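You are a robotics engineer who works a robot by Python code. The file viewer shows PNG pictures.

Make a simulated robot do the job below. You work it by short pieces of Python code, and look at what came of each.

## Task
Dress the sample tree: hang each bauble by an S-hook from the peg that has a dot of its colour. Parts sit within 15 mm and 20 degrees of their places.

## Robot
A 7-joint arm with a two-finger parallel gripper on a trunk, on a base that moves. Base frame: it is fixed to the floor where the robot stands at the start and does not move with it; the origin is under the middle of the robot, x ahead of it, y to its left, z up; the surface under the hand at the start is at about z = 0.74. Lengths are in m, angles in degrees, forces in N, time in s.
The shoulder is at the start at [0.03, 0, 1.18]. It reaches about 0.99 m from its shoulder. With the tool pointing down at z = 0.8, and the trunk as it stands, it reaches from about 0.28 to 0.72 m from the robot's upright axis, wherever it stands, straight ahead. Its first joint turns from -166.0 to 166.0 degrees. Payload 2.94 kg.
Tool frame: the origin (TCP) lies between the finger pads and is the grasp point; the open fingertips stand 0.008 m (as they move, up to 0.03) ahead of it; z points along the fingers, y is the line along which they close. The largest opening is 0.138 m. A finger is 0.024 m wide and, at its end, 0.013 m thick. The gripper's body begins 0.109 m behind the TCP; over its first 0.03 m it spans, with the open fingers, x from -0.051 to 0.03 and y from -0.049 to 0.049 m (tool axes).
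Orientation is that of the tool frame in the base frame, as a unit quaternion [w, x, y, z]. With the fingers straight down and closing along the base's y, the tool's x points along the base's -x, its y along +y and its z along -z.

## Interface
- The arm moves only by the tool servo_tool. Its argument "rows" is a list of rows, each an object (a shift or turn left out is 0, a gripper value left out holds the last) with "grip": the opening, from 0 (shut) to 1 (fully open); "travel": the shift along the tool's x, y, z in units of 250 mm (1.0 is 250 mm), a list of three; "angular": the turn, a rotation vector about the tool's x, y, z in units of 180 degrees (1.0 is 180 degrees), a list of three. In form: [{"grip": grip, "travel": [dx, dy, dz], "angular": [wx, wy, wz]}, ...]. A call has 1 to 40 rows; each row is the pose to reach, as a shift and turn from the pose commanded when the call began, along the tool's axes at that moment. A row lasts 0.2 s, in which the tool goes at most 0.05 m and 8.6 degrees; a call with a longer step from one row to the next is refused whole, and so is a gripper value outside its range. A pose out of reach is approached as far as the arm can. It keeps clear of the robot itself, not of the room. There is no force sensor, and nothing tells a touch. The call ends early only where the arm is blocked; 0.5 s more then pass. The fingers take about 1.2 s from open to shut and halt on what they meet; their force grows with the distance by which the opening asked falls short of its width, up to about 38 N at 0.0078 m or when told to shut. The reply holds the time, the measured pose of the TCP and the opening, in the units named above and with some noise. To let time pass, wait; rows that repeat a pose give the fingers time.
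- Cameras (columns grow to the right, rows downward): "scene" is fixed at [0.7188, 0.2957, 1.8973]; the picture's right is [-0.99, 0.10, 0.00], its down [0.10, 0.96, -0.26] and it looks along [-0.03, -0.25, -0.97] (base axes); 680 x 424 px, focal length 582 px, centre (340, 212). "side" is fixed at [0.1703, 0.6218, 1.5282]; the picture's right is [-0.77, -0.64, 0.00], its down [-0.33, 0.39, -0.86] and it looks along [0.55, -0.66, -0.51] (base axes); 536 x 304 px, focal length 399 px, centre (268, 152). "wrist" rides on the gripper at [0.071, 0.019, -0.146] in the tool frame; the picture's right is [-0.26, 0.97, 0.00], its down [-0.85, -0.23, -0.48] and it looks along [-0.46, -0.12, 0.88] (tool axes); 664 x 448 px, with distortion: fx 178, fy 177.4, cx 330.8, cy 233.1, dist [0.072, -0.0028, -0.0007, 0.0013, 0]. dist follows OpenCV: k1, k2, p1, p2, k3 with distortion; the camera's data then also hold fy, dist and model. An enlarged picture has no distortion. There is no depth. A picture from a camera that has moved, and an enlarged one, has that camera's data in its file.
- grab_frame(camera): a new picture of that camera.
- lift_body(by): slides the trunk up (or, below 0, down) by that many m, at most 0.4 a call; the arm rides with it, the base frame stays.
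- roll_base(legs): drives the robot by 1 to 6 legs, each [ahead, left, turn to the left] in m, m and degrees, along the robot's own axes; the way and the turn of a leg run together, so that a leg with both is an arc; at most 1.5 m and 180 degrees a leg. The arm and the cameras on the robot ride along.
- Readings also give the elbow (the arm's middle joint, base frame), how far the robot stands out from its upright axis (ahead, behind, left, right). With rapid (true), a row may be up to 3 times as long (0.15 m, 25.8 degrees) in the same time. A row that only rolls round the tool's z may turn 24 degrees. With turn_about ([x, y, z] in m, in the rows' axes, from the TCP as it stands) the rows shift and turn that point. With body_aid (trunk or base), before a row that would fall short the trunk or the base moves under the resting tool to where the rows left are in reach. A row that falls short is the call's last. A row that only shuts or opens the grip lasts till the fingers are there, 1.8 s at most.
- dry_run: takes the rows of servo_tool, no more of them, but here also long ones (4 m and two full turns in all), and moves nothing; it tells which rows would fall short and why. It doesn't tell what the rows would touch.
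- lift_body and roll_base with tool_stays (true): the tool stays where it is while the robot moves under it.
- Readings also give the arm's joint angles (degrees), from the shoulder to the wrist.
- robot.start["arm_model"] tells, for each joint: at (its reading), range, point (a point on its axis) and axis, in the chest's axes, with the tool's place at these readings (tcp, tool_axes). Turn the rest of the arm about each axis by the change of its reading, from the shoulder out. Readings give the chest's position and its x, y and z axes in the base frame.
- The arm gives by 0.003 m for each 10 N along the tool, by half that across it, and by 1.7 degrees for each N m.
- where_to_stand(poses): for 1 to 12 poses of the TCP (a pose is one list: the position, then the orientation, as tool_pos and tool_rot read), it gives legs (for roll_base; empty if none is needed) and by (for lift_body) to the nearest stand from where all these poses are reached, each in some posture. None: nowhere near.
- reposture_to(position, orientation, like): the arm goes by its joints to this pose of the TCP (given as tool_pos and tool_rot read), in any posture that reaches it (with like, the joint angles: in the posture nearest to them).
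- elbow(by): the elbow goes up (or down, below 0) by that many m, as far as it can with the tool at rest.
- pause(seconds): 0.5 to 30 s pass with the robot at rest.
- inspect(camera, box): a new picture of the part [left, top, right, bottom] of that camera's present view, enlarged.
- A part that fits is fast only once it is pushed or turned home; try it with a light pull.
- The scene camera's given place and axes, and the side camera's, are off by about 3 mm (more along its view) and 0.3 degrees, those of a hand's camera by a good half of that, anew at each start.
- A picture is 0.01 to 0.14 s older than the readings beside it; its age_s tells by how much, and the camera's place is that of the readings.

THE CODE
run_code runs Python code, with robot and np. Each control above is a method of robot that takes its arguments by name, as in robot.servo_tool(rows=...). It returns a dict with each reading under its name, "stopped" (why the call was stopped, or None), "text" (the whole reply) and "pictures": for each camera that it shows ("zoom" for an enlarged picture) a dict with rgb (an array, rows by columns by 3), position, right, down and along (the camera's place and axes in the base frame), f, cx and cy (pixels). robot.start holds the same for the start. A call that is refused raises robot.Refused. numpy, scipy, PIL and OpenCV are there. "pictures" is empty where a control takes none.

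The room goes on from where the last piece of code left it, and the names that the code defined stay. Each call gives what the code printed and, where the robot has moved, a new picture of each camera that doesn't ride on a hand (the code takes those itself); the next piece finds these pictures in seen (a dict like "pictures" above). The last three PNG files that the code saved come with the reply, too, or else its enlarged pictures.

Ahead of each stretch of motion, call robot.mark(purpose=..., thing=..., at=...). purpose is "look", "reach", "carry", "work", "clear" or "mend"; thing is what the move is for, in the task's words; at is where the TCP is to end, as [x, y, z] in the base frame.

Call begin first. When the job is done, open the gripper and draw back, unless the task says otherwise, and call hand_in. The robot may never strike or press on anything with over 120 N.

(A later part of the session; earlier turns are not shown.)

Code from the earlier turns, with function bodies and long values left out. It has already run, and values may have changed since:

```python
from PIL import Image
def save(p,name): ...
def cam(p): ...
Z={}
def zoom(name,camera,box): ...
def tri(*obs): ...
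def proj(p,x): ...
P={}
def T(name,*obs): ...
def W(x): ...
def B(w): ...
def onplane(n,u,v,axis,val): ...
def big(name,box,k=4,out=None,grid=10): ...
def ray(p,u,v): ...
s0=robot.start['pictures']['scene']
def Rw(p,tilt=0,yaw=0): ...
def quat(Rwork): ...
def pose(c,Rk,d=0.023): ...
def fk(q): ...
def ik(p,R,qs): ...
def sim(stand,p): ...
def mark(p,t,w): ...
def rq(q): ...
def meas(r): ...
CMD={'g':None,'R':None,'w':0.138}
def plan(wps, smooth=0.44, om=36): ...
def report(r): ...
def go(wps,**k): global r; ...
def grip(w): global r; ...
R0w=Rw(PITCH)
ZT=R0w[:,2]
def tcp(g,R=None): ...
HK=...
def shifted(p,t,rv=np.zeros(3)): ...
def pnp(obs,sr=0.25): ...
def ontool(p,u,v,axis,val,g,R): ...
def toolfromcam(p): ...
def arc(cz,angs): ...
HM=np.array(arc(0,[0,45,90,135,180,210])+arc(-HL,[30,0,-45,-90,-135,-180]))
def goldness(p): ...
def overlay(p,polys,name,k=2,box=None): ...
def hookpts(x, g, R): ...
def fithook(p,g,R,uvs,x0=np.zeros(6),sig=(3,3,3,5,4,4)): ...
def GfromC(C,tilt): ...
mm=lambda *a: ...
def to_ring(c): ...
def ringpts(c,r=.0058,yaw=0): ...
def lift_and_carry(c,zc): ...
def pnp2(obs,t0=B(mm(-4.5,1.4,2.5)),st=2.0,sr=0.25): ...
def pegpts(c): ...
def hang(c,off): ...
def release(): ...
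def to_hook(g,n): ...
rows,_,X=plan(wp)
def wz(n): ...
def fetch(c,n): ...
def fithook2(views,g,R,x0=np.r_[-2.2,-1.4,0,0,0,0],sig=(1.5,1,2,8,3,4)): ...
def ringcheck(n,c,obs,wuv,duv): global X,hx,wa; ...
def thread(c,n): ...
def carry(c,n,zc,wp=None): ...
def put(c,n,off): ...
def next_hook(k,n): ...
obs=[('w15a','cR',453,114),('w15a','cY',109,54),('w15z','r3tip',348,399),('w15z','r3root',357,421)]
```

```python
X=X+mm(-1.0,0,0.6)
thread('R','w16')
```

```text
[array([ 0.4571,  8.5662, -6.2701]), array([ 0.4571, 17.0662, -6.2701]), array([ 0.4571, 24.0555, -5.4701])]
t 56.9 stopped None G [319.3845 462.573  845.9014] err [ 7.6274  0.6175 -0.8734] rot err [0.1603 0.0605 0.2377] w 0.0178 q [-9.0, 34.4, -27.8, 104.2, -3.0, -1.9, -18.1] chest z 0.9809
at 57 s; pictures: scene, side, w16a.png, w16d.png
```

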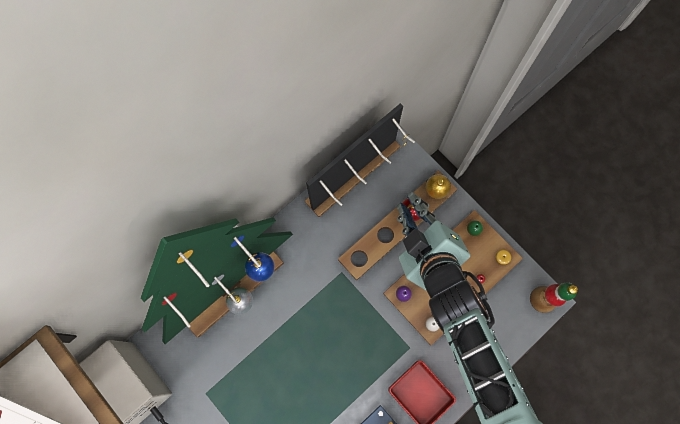

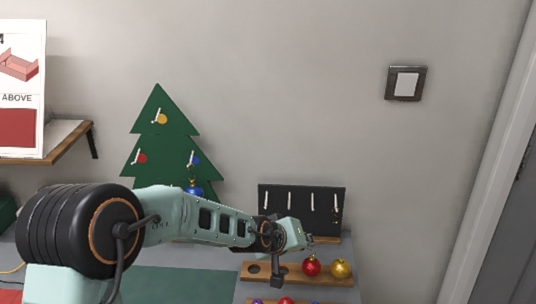

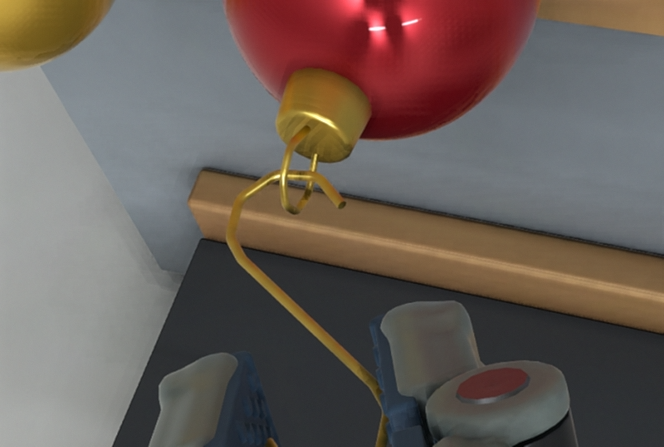

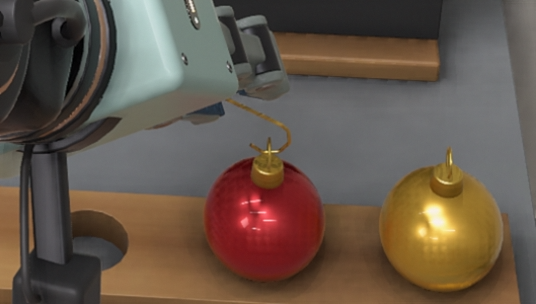

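```python
d0=robot.start['pictures']['side']
print('shelf corner',W(tri((d0,93,122),(s0,47,327))[0]))
assert W(tri((d0,93,122),(s0,47,327))[0])[1]>1.0
wp=lift_and_carry('R',0.92);wp[3]=(wp[3][0]+mm(-12,5,0),)+wp[3][1:]
carry('R','w17',0.92,wp)
```

```text
shelf corner [0.4988 1.0246 1.0647]
27 every row is in reach
t 62.8 stopped None G [ 358.01    885.1929 1027.0014] err [ 3.0341  2.1129 -0.6707] rot err [ 0.1673 -0.0788  0.1123] w 0.0178 q [-16.1, 27.3, 9.4, 73.8, -25.8, 43.5, 34.0] chest z 0.9809
Cu-CMD [-3.0943  1.1427  1.6242]
at 63 s; pictures: scene, side, o.png, o2.png, o3.png
```

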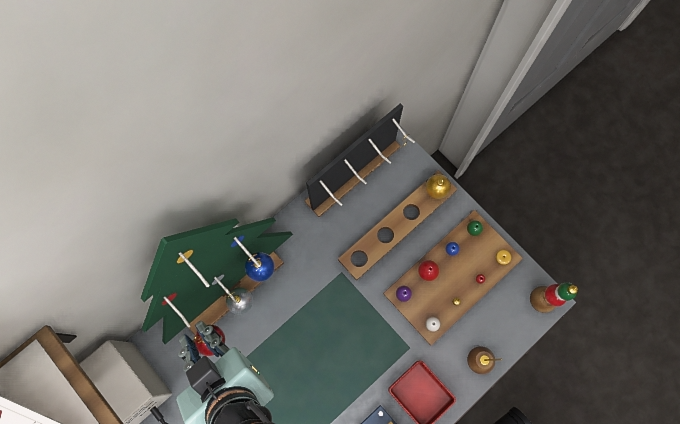

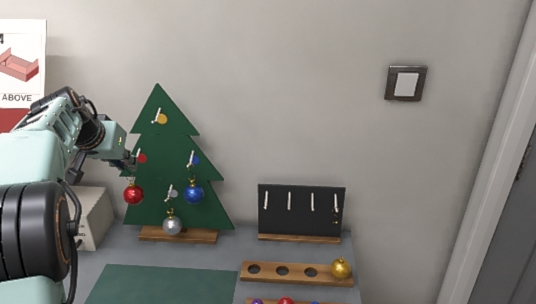

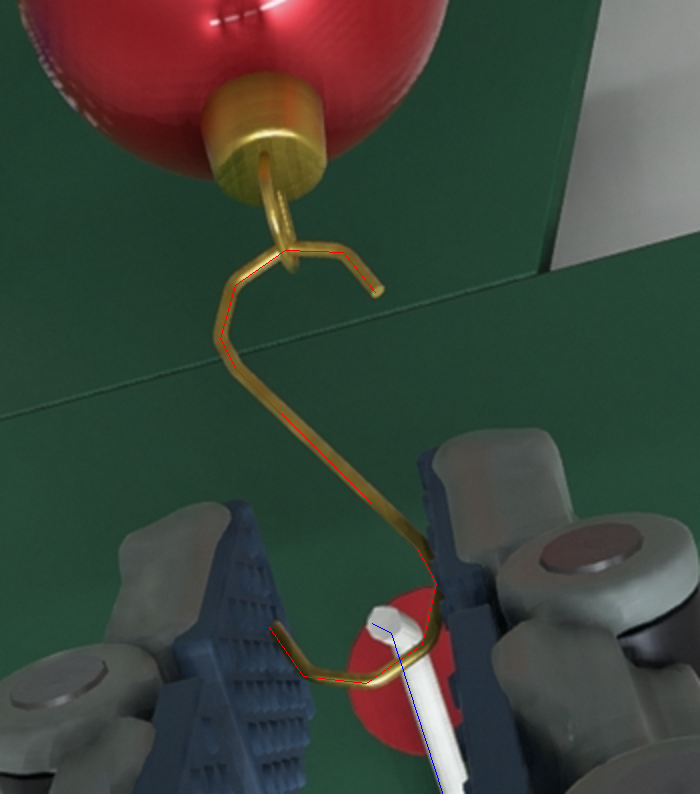

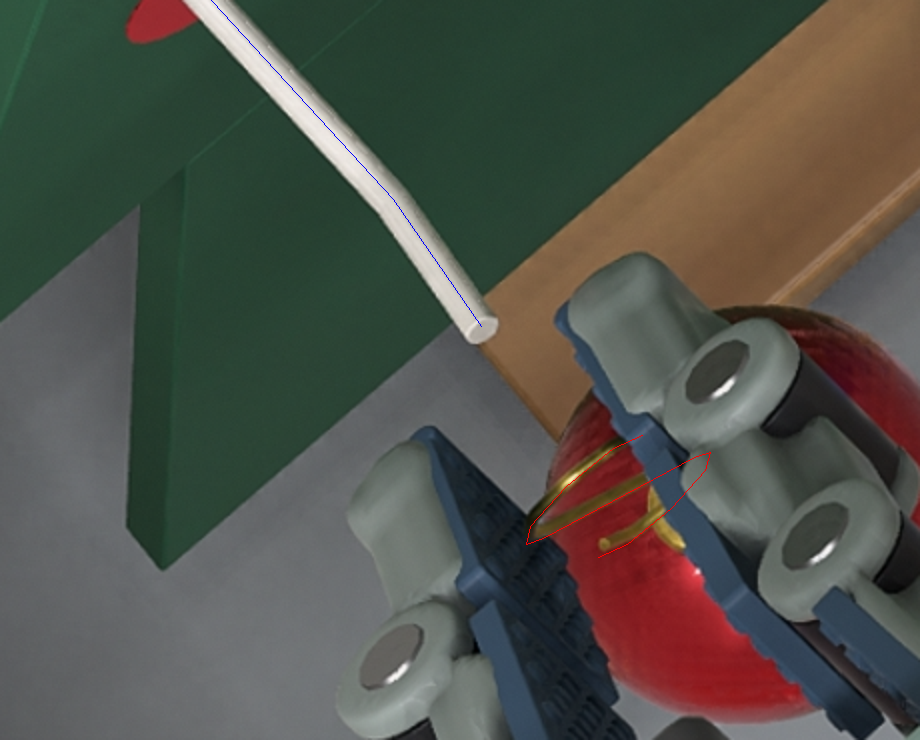

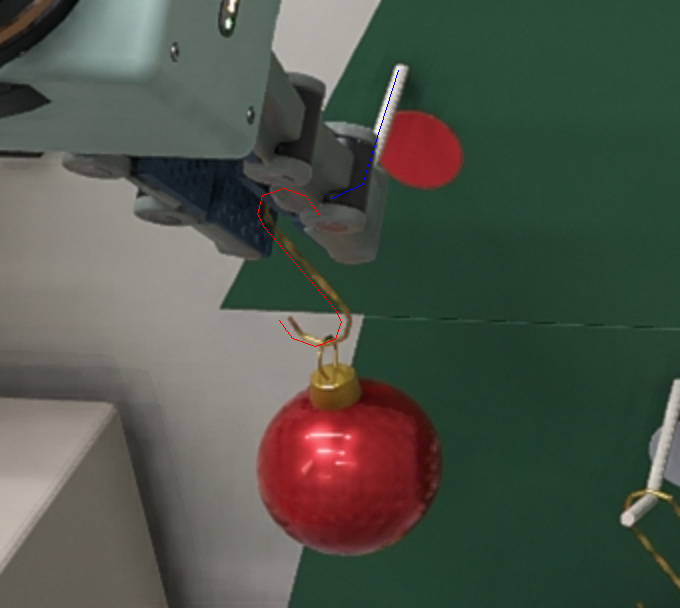

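```python
put('R','w18',mm(1.0,-.2,-0.8))
```

```text
t 64.8 stopped None G [ 399.5946  884.1645 1005.0389] err [ 3.3926  1.2845 -1.5133] rot err [ 0.1201 -0.2236  0.0951] w 0.0178 q [-15.3, 34.8, 9.3, 65.3, -25.3, 43.9, 31.7] chest z 0.9809
at 65 s; pictures: scene, side, w18s.png, w18a.png
```

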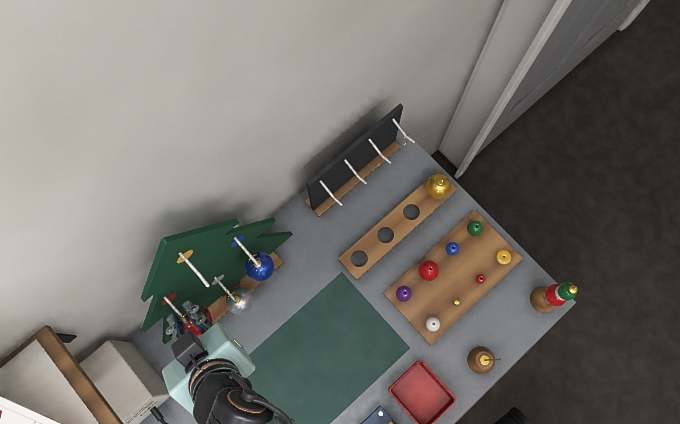

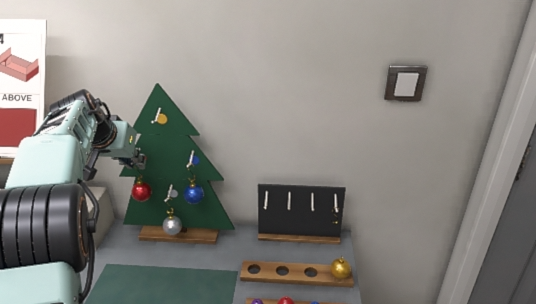

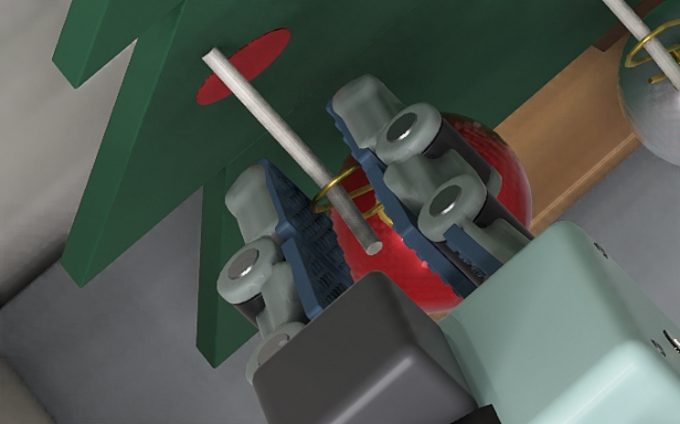

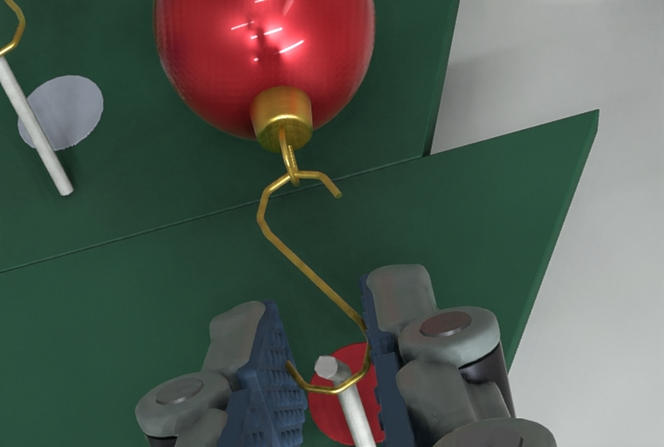

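```python
def to_hook(g,n):
    back=g-0.055*ZT;pre=HK[n]-0.05*ZT
    v1=back+mm(-35,-45,4);v2=pre+mm(-25,45,24)
    return [(back,R0w,None,0.1),(v1,R0w,None,0.16),(v2,R0w,None,0.2),(pre,R0w,None,0.12),(HK[n]+0.0005*ZT,R0w,0.032,0.06)]
next_hook(4,'w19')
```

```text
t 65.5 stopped None G [ 399.5946  884.1645 1005.0389] err [ 3.3926  1.2845 -1.5133] rot err [ 0.1201 -0.2236  0.0951] w 0.0338 q [-15.3, 34.8, 9.3, 65.3, -25.4, 43.9, 31.7] chest z 0.9809
24 every row is in reach
t 71.1 stopped None G [415.2653 384.9857 878.214 ] err [ 6.3439 -0.3143 -1.703 ] rot err [ 0.0713 -0.1277  0.0773] w 0.0318 q [36.9, 52.9, 22.1, 56.4, 3.1, 37.1, -32.7] chest z 0.98
at 71 s; pictures: scene, side, w19rel.png, w19a.png, o.png
```

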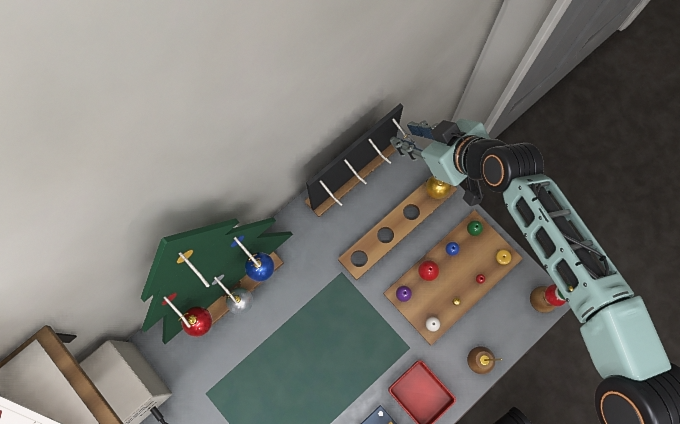

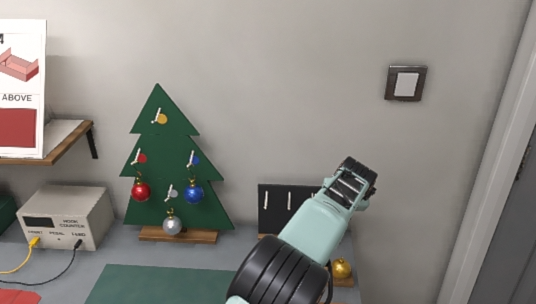

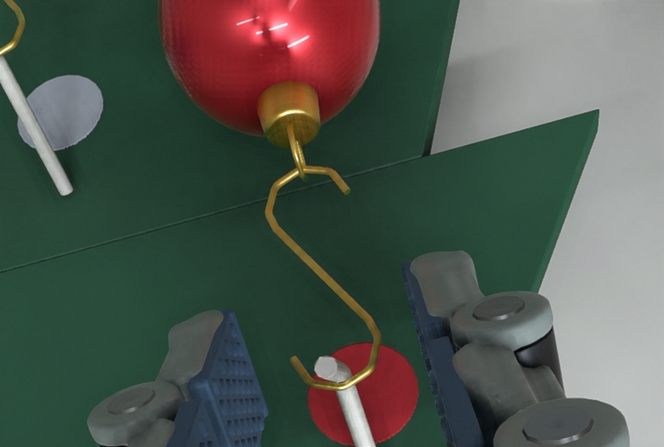

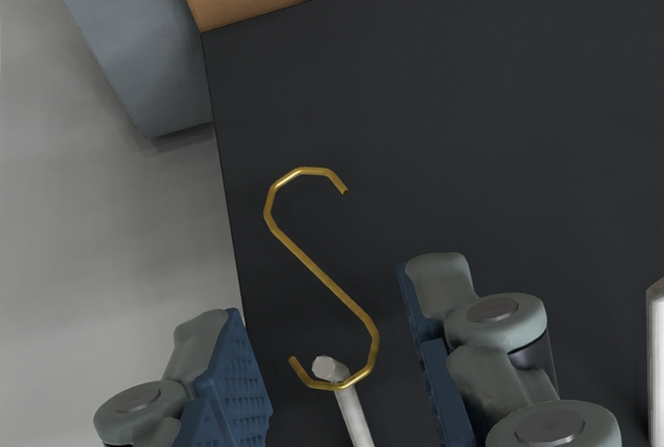

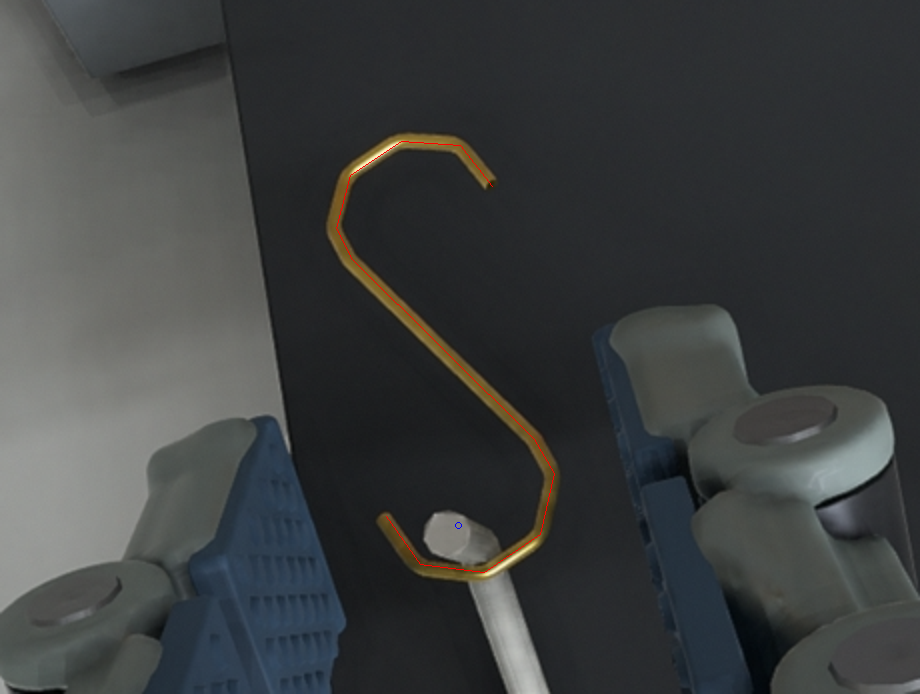

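```python
fetch('Y','w20')
```

```text
t 71.9 stopped None G [415.1844 385.0445 878.214 ] err [ 6.263  -0.2555 -1.703 ] rot err [ 0.0713 -0.1277  0.0773] w 0.0179 q [36.9, 52.9, 22.1, 56.4, 3.1, 37.1, -32.7] chest z 0.98
every row is in reach
t 74.8 stopped None G [319.7826 367.3892 850.9601] err [ 7.7826  1.4892 -1.1847] rot err [0.0554 0.2829 0.1917] w 0.0179 q [15.4, 35.5, -9.8, 96.3, -10.3, 0.7, -24.0] chest z 0.98
kin G - CMD [ 7.8983 -0.0359 -0.2419] [0.2313 0.2017 0.1139]
at 75 s; pictures: scene, side, w20a.png, w20z.png, w20d.png
```

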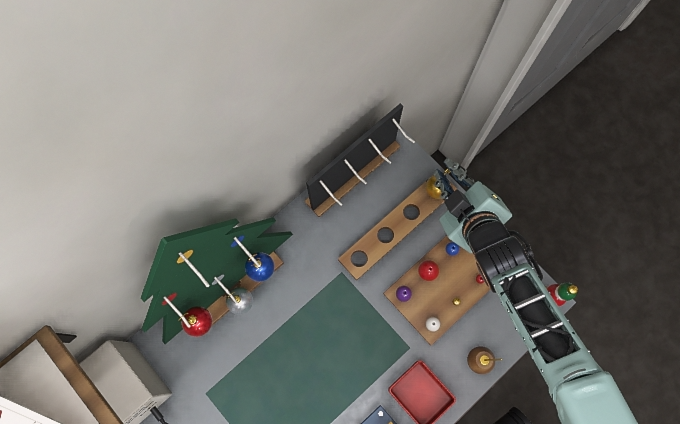

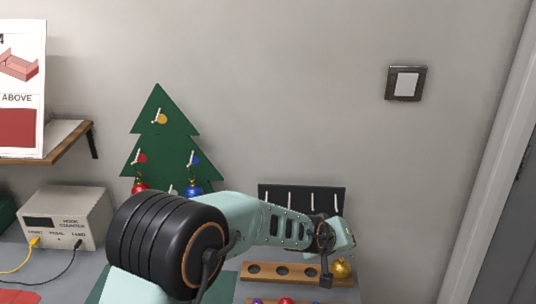

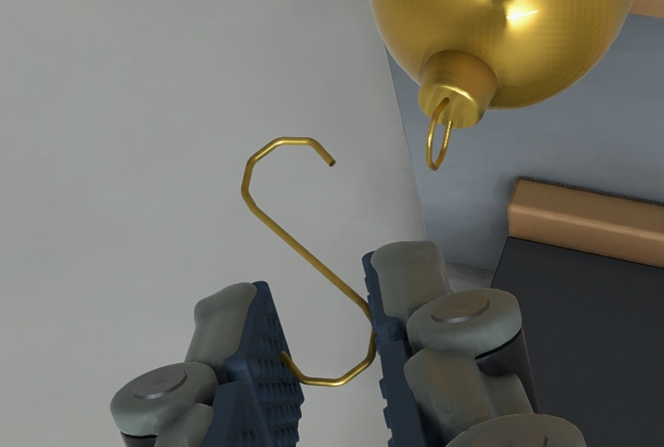

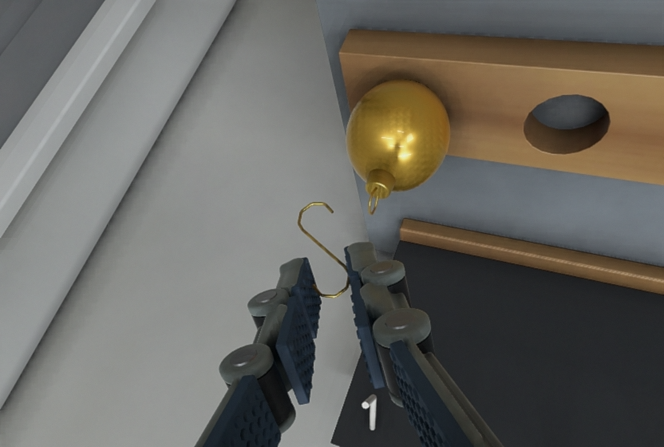

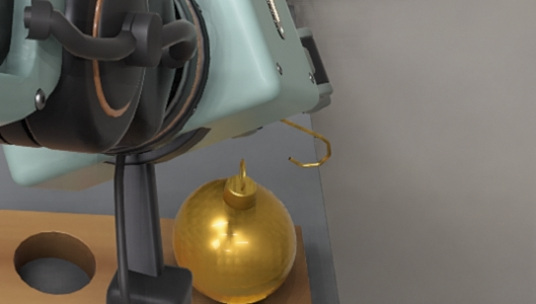

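```python
obs=[('w20a','cY',451,106),('w20z','r4tip',366,405),('w20z','r4root',372,428)]
C=ringcheck('w20','Y',obs,{0:(283,353),2:(329,383),7:(244,190),8:(251,161),9:(277,141),10:(312,141),11:(332,162)},{11:(289,157),10:(302,166),9:(317,165),8:(329,156)})
```

```text
shift(work) mm [-4.0387  1.3324  1.6733] rot [0.0179 0.1126 0.078 ] rms mm 0.11084284573037236
hook in hand [-1.3108 -1.956  -0.8164 -1.8918  0.7238  2.354 ] rms 1.4314644999793786
tip-ring [  1.6091 -18.2675   7.473 ] v10 [  1.6361 -23.4773   3.7068] v9 [  1.8782 -29.8207   4.7239] C-ring [  2.0033 -25.4125  11.8725] Cu-CMD [ 2.5097 -0.5696  1.3623]
at 75 s; pictures: o.png, o2.png, o3.png
```

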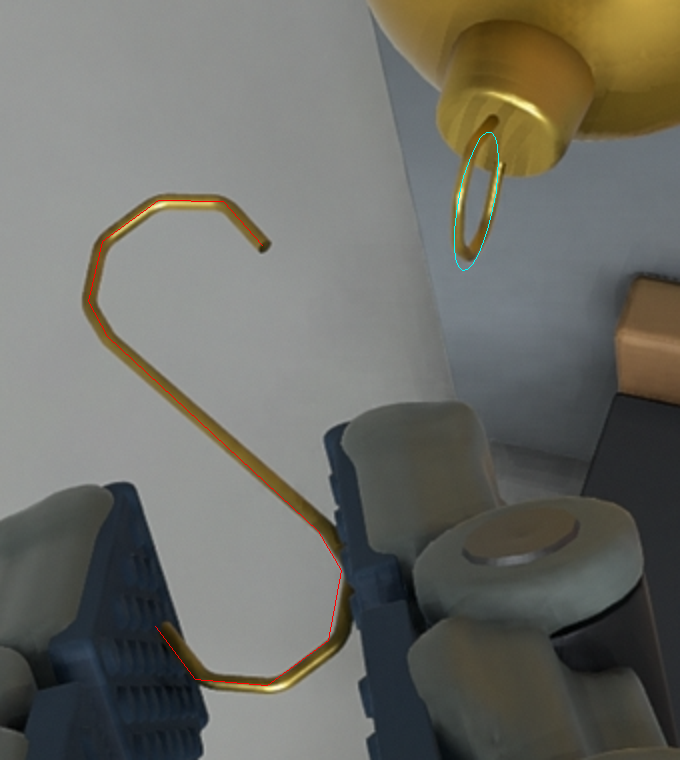

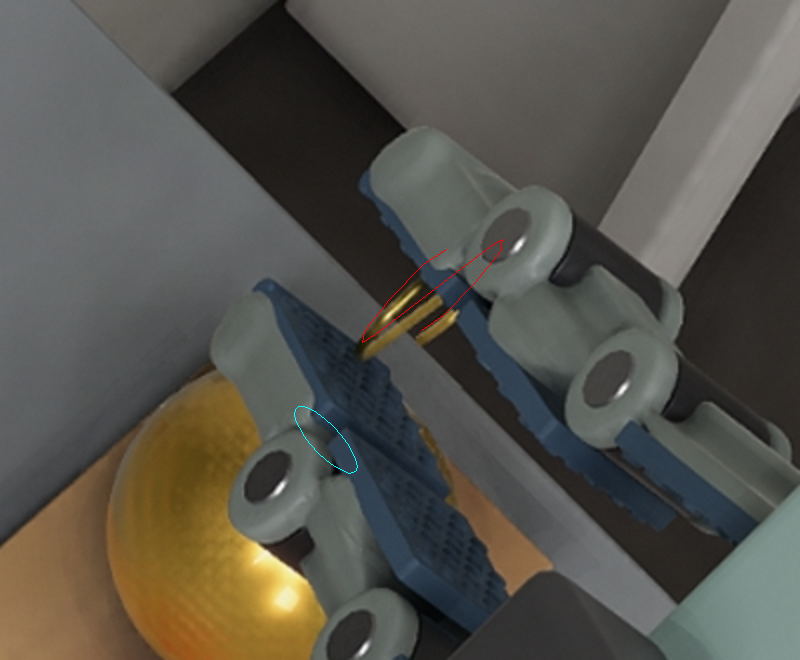

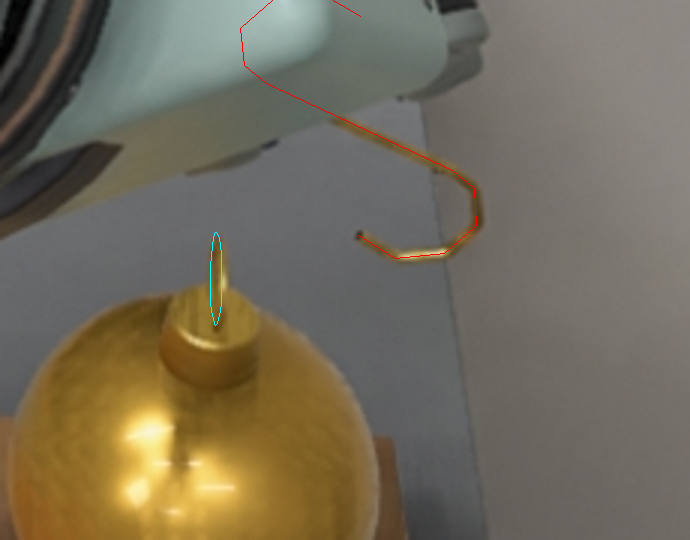

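```python
X=X+mm(-0.8,0,1.2)
thread('Y','w21')
```

```text
[array([-1.0062,  9.7675, -7.173 ]), array([-1.0062, 18.2675, -7.173 ]), array([-1.0062, 25.1125, -6.373 ])]
t 77.0 stopped None G [318.1902 391.9079 844.5601] err [ 7.1964  0.8954 -1.2118] rot err [0.0554 0.2829 0.1917] w 0.0179 q [8.8, 35.1, -15.0, 99.3, -8.4, -1.1, -22.3] chest z 0.98
at 77 s; pictures: scene, side, w21a.png, w21d.png
```

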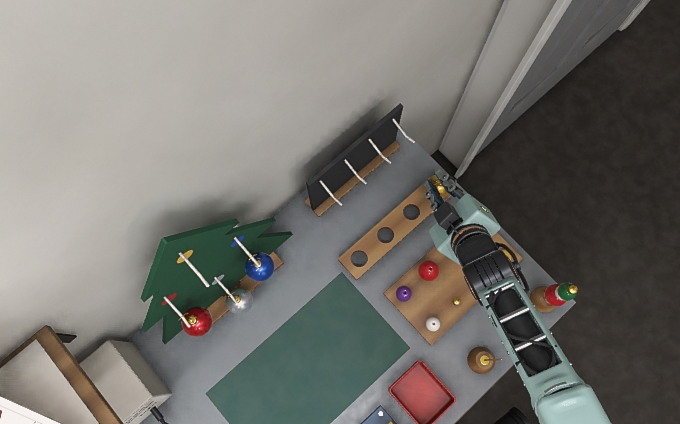

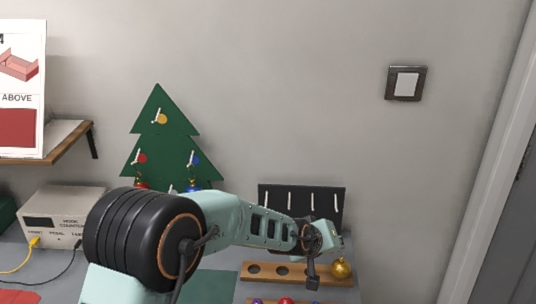

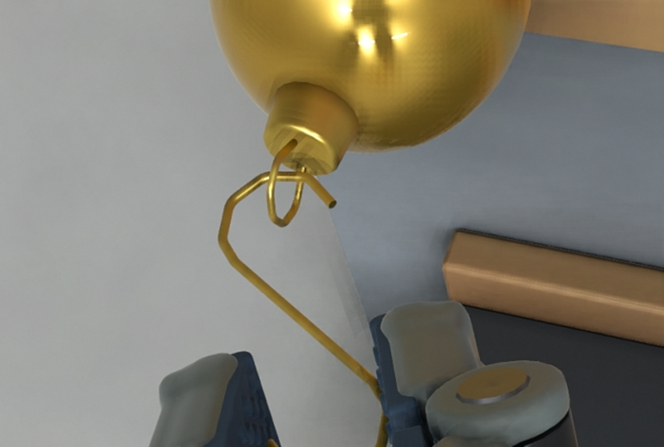

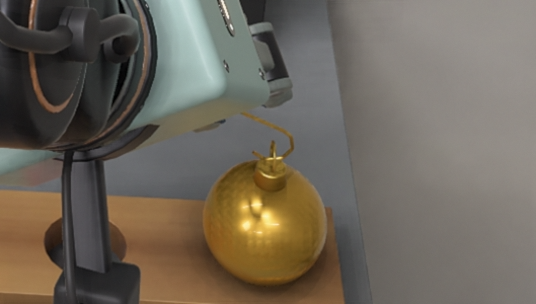

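```python
wp=lift_and_carry('Y',0.92);wp[3]=(wp[3][0]+mm(-10,5,0),)+wp[3][1:]
carry('Y','w22',0.92,wp)
```

```text
28 every row is in reach
t 83.1 stopped None G [ 362.1829  815.5448 1139.5141] err [ 7.1207  0.1642 -0.8646] rot err [-0.0164 -0.1284  0.3181] w 0.0179 q [0.3, 26.6, 26.4, 58.7, -26.3, 59.4, 23.0] chest z 0.9802
Cu-CMD [ 1.4406 -2.3343 -1.0887]
at 83 s; pictures: scene, side, o.png, o2.png, o3.png
```

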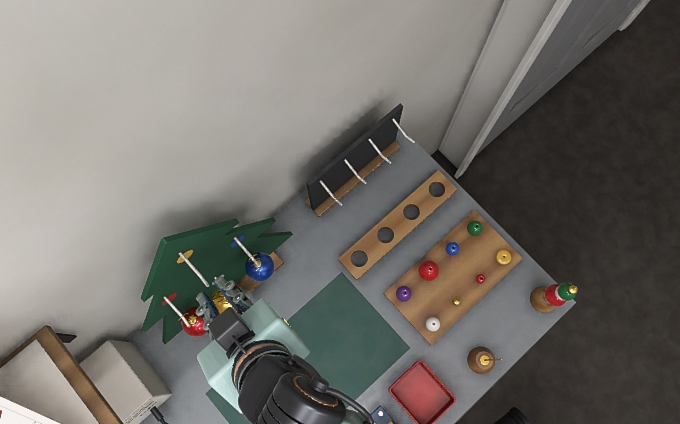

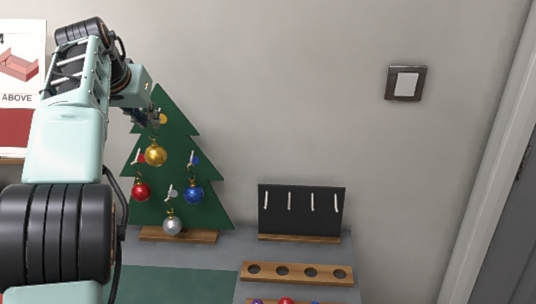

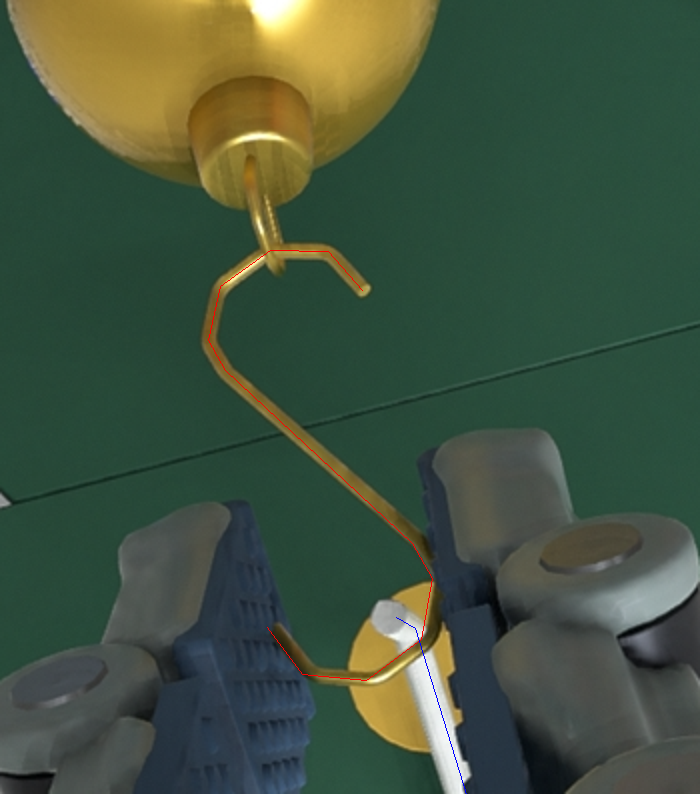

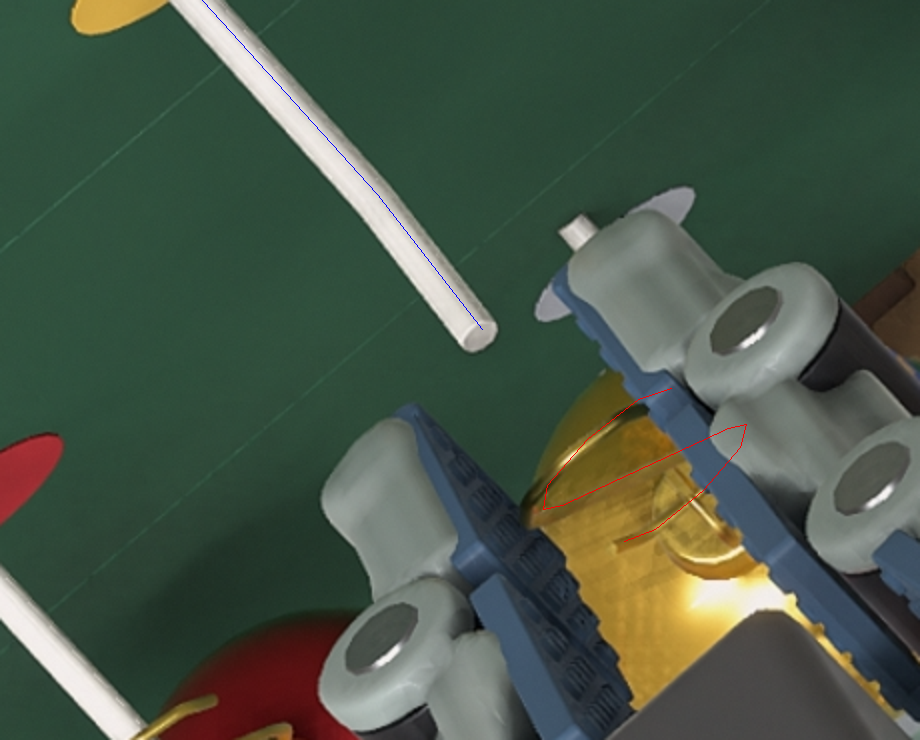

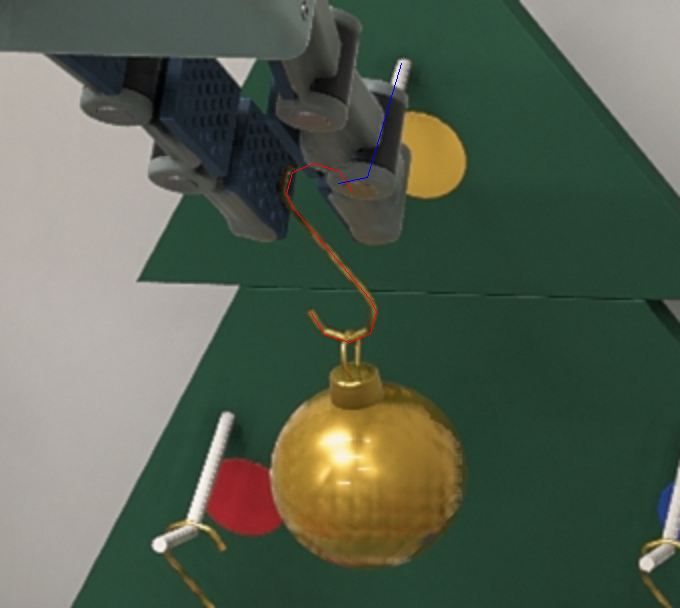

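```python
put('Y','w23',mm(0,1.0,0.2))
```

```text
t 85.0 stopped None G [ 399.5825  817.1728 1120.3141] err [4.2943 0.7921 0.0554] rot err [-0.0164 -0.1284  0.3181] w 0.0179 q [-1.1, 34.5, 27.7, 49.6, -29.8, 61.0, 22.4] chest z 0.9798
at 85 s; pictures: scene, side, w23s.png, w23a.png
```

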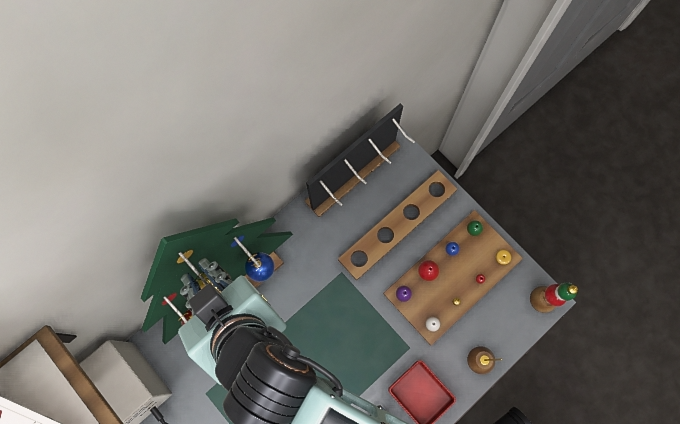

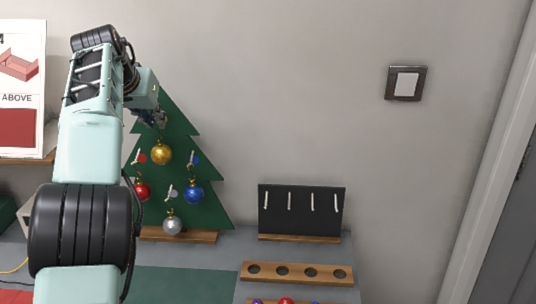

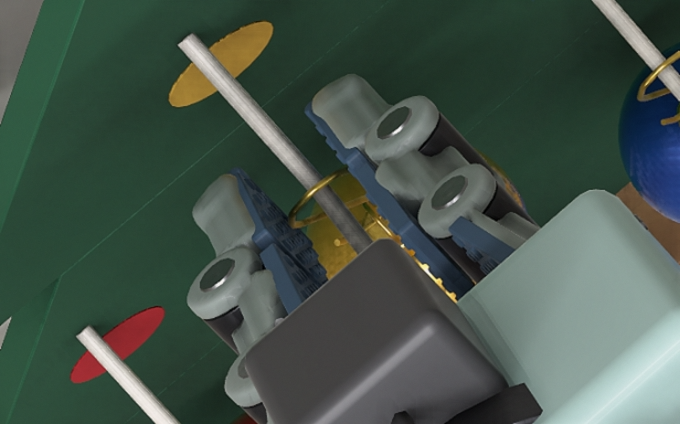

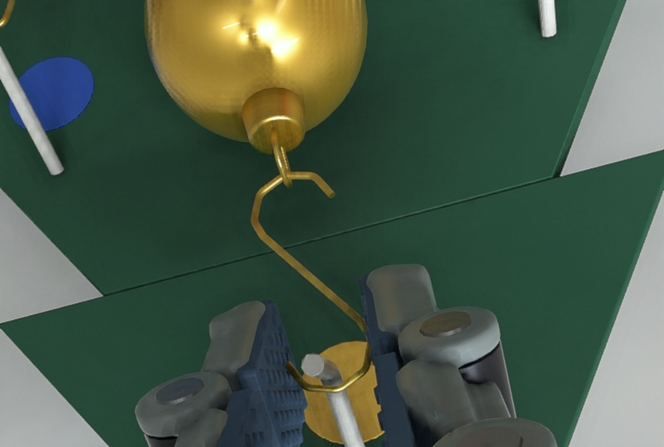

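```python
g=CMD['g'].copy();end=g+mm(-180,0,55)
mark('clear','S-hook',tcp(end));grip(0.034)
wp=[(g-0.055*ZT,R0w,None,0.1),(end,R0w,0.138,0.16)]
rows,_,_=plan(wp);d=robot.dry_run(rows=rows)['text'];print(d);assert 'every row' in d
go(wp)
zoom('f1','side',[115,100,225,170]);zoom('f2','side',[115,145,225,245]);zoom('f3','wrist',[230,40,430,270]);
```

```text
t 85.8 stopped None G [ 399.6413  817.2537 1120.0141] err [ 4.3531  0.8731 -0.2446] rot err [-0.0164 -0.1284  0.3181] w 0.0334 q [-1.1, 34.5, 27.7, 49.7, -29.8, 60.9, 22.4] chest z 0.9798
every row is in reach
t 88.6 stopped None G [ 219.7662  816.8308 1172.1974] err [ 4.478   0.4502 -3.0614] rot err [-0.1263 -0.0635  0.1694] w 0.1382 q [7.6, 1.9, 28.7, 83.9, -15.3, 56.7, 22.6] chest z 0.9798
at 89 s; pictures: scene, side, f1.png, f2.png, f3.png
```

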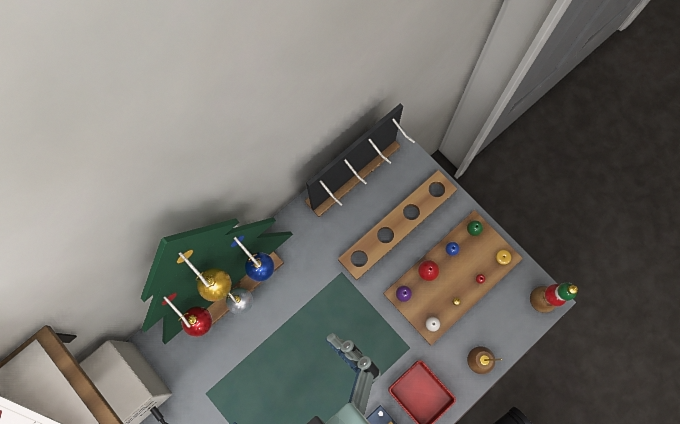

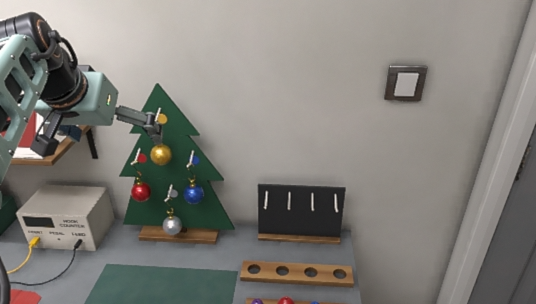

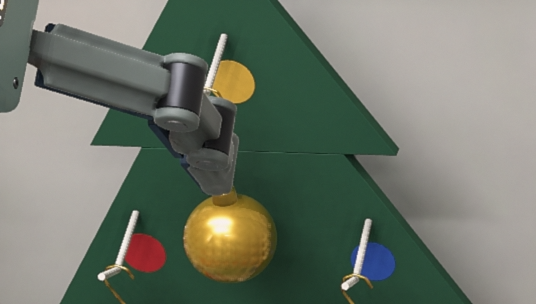

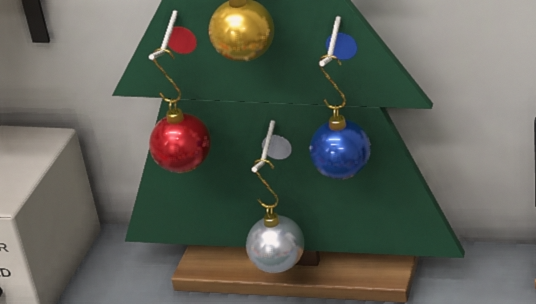

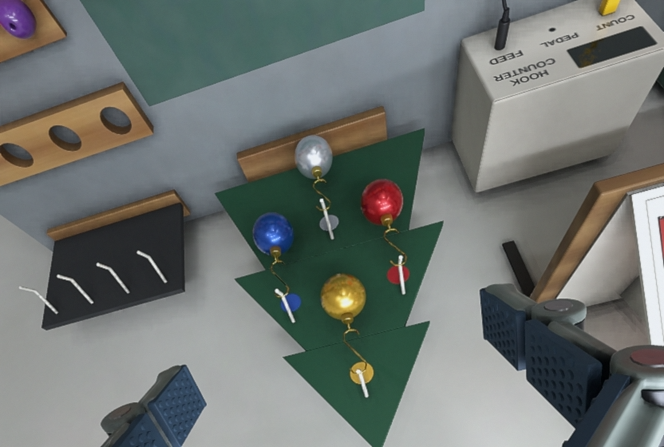

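```python
zoom('f4','wrist',[295,170,385,250]);zoom('f5','scene',[160,225,290,345])
a=np.asarray(robot.start['pictures']['scene']['rgb']).astype(float);b=np.asarray(robot.grab_frame(camera='scene')['pictures']['scene']['rgb']).astype(float)
Image.fromarray(np.clip(np.abs(a-b)*3,0,255).astype(np.uint8)).save('diff.png')
```

```text
at 89 s; pictures: f4.png, f5.png, diff.png
```

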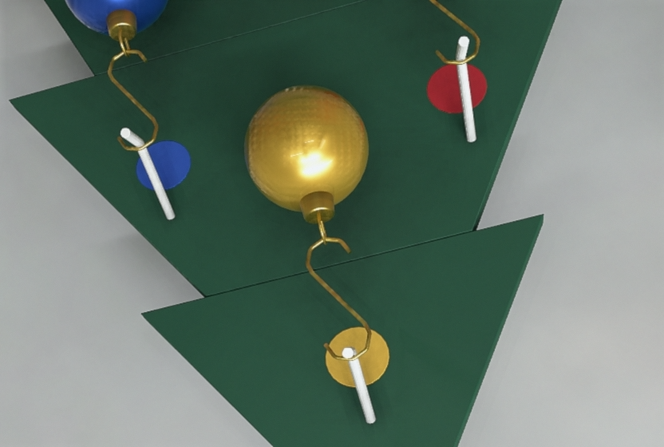

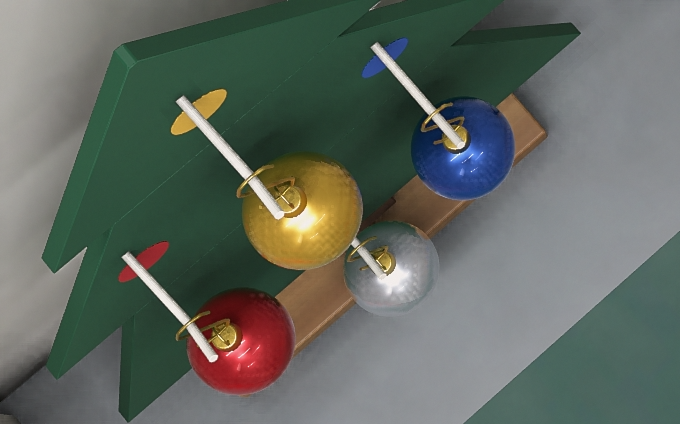

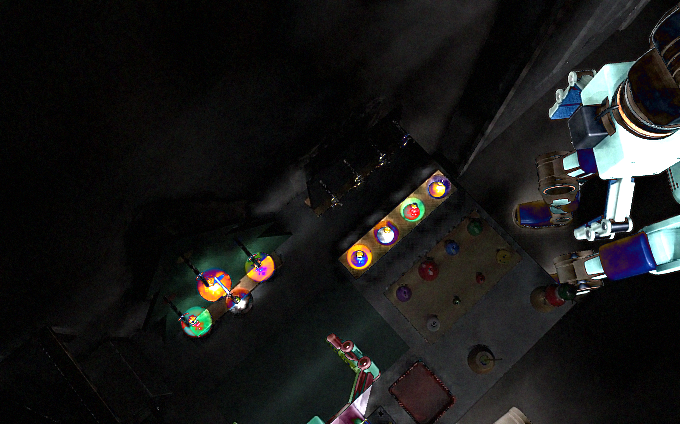

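Request:
hand_in()

```text
Handed in.
```

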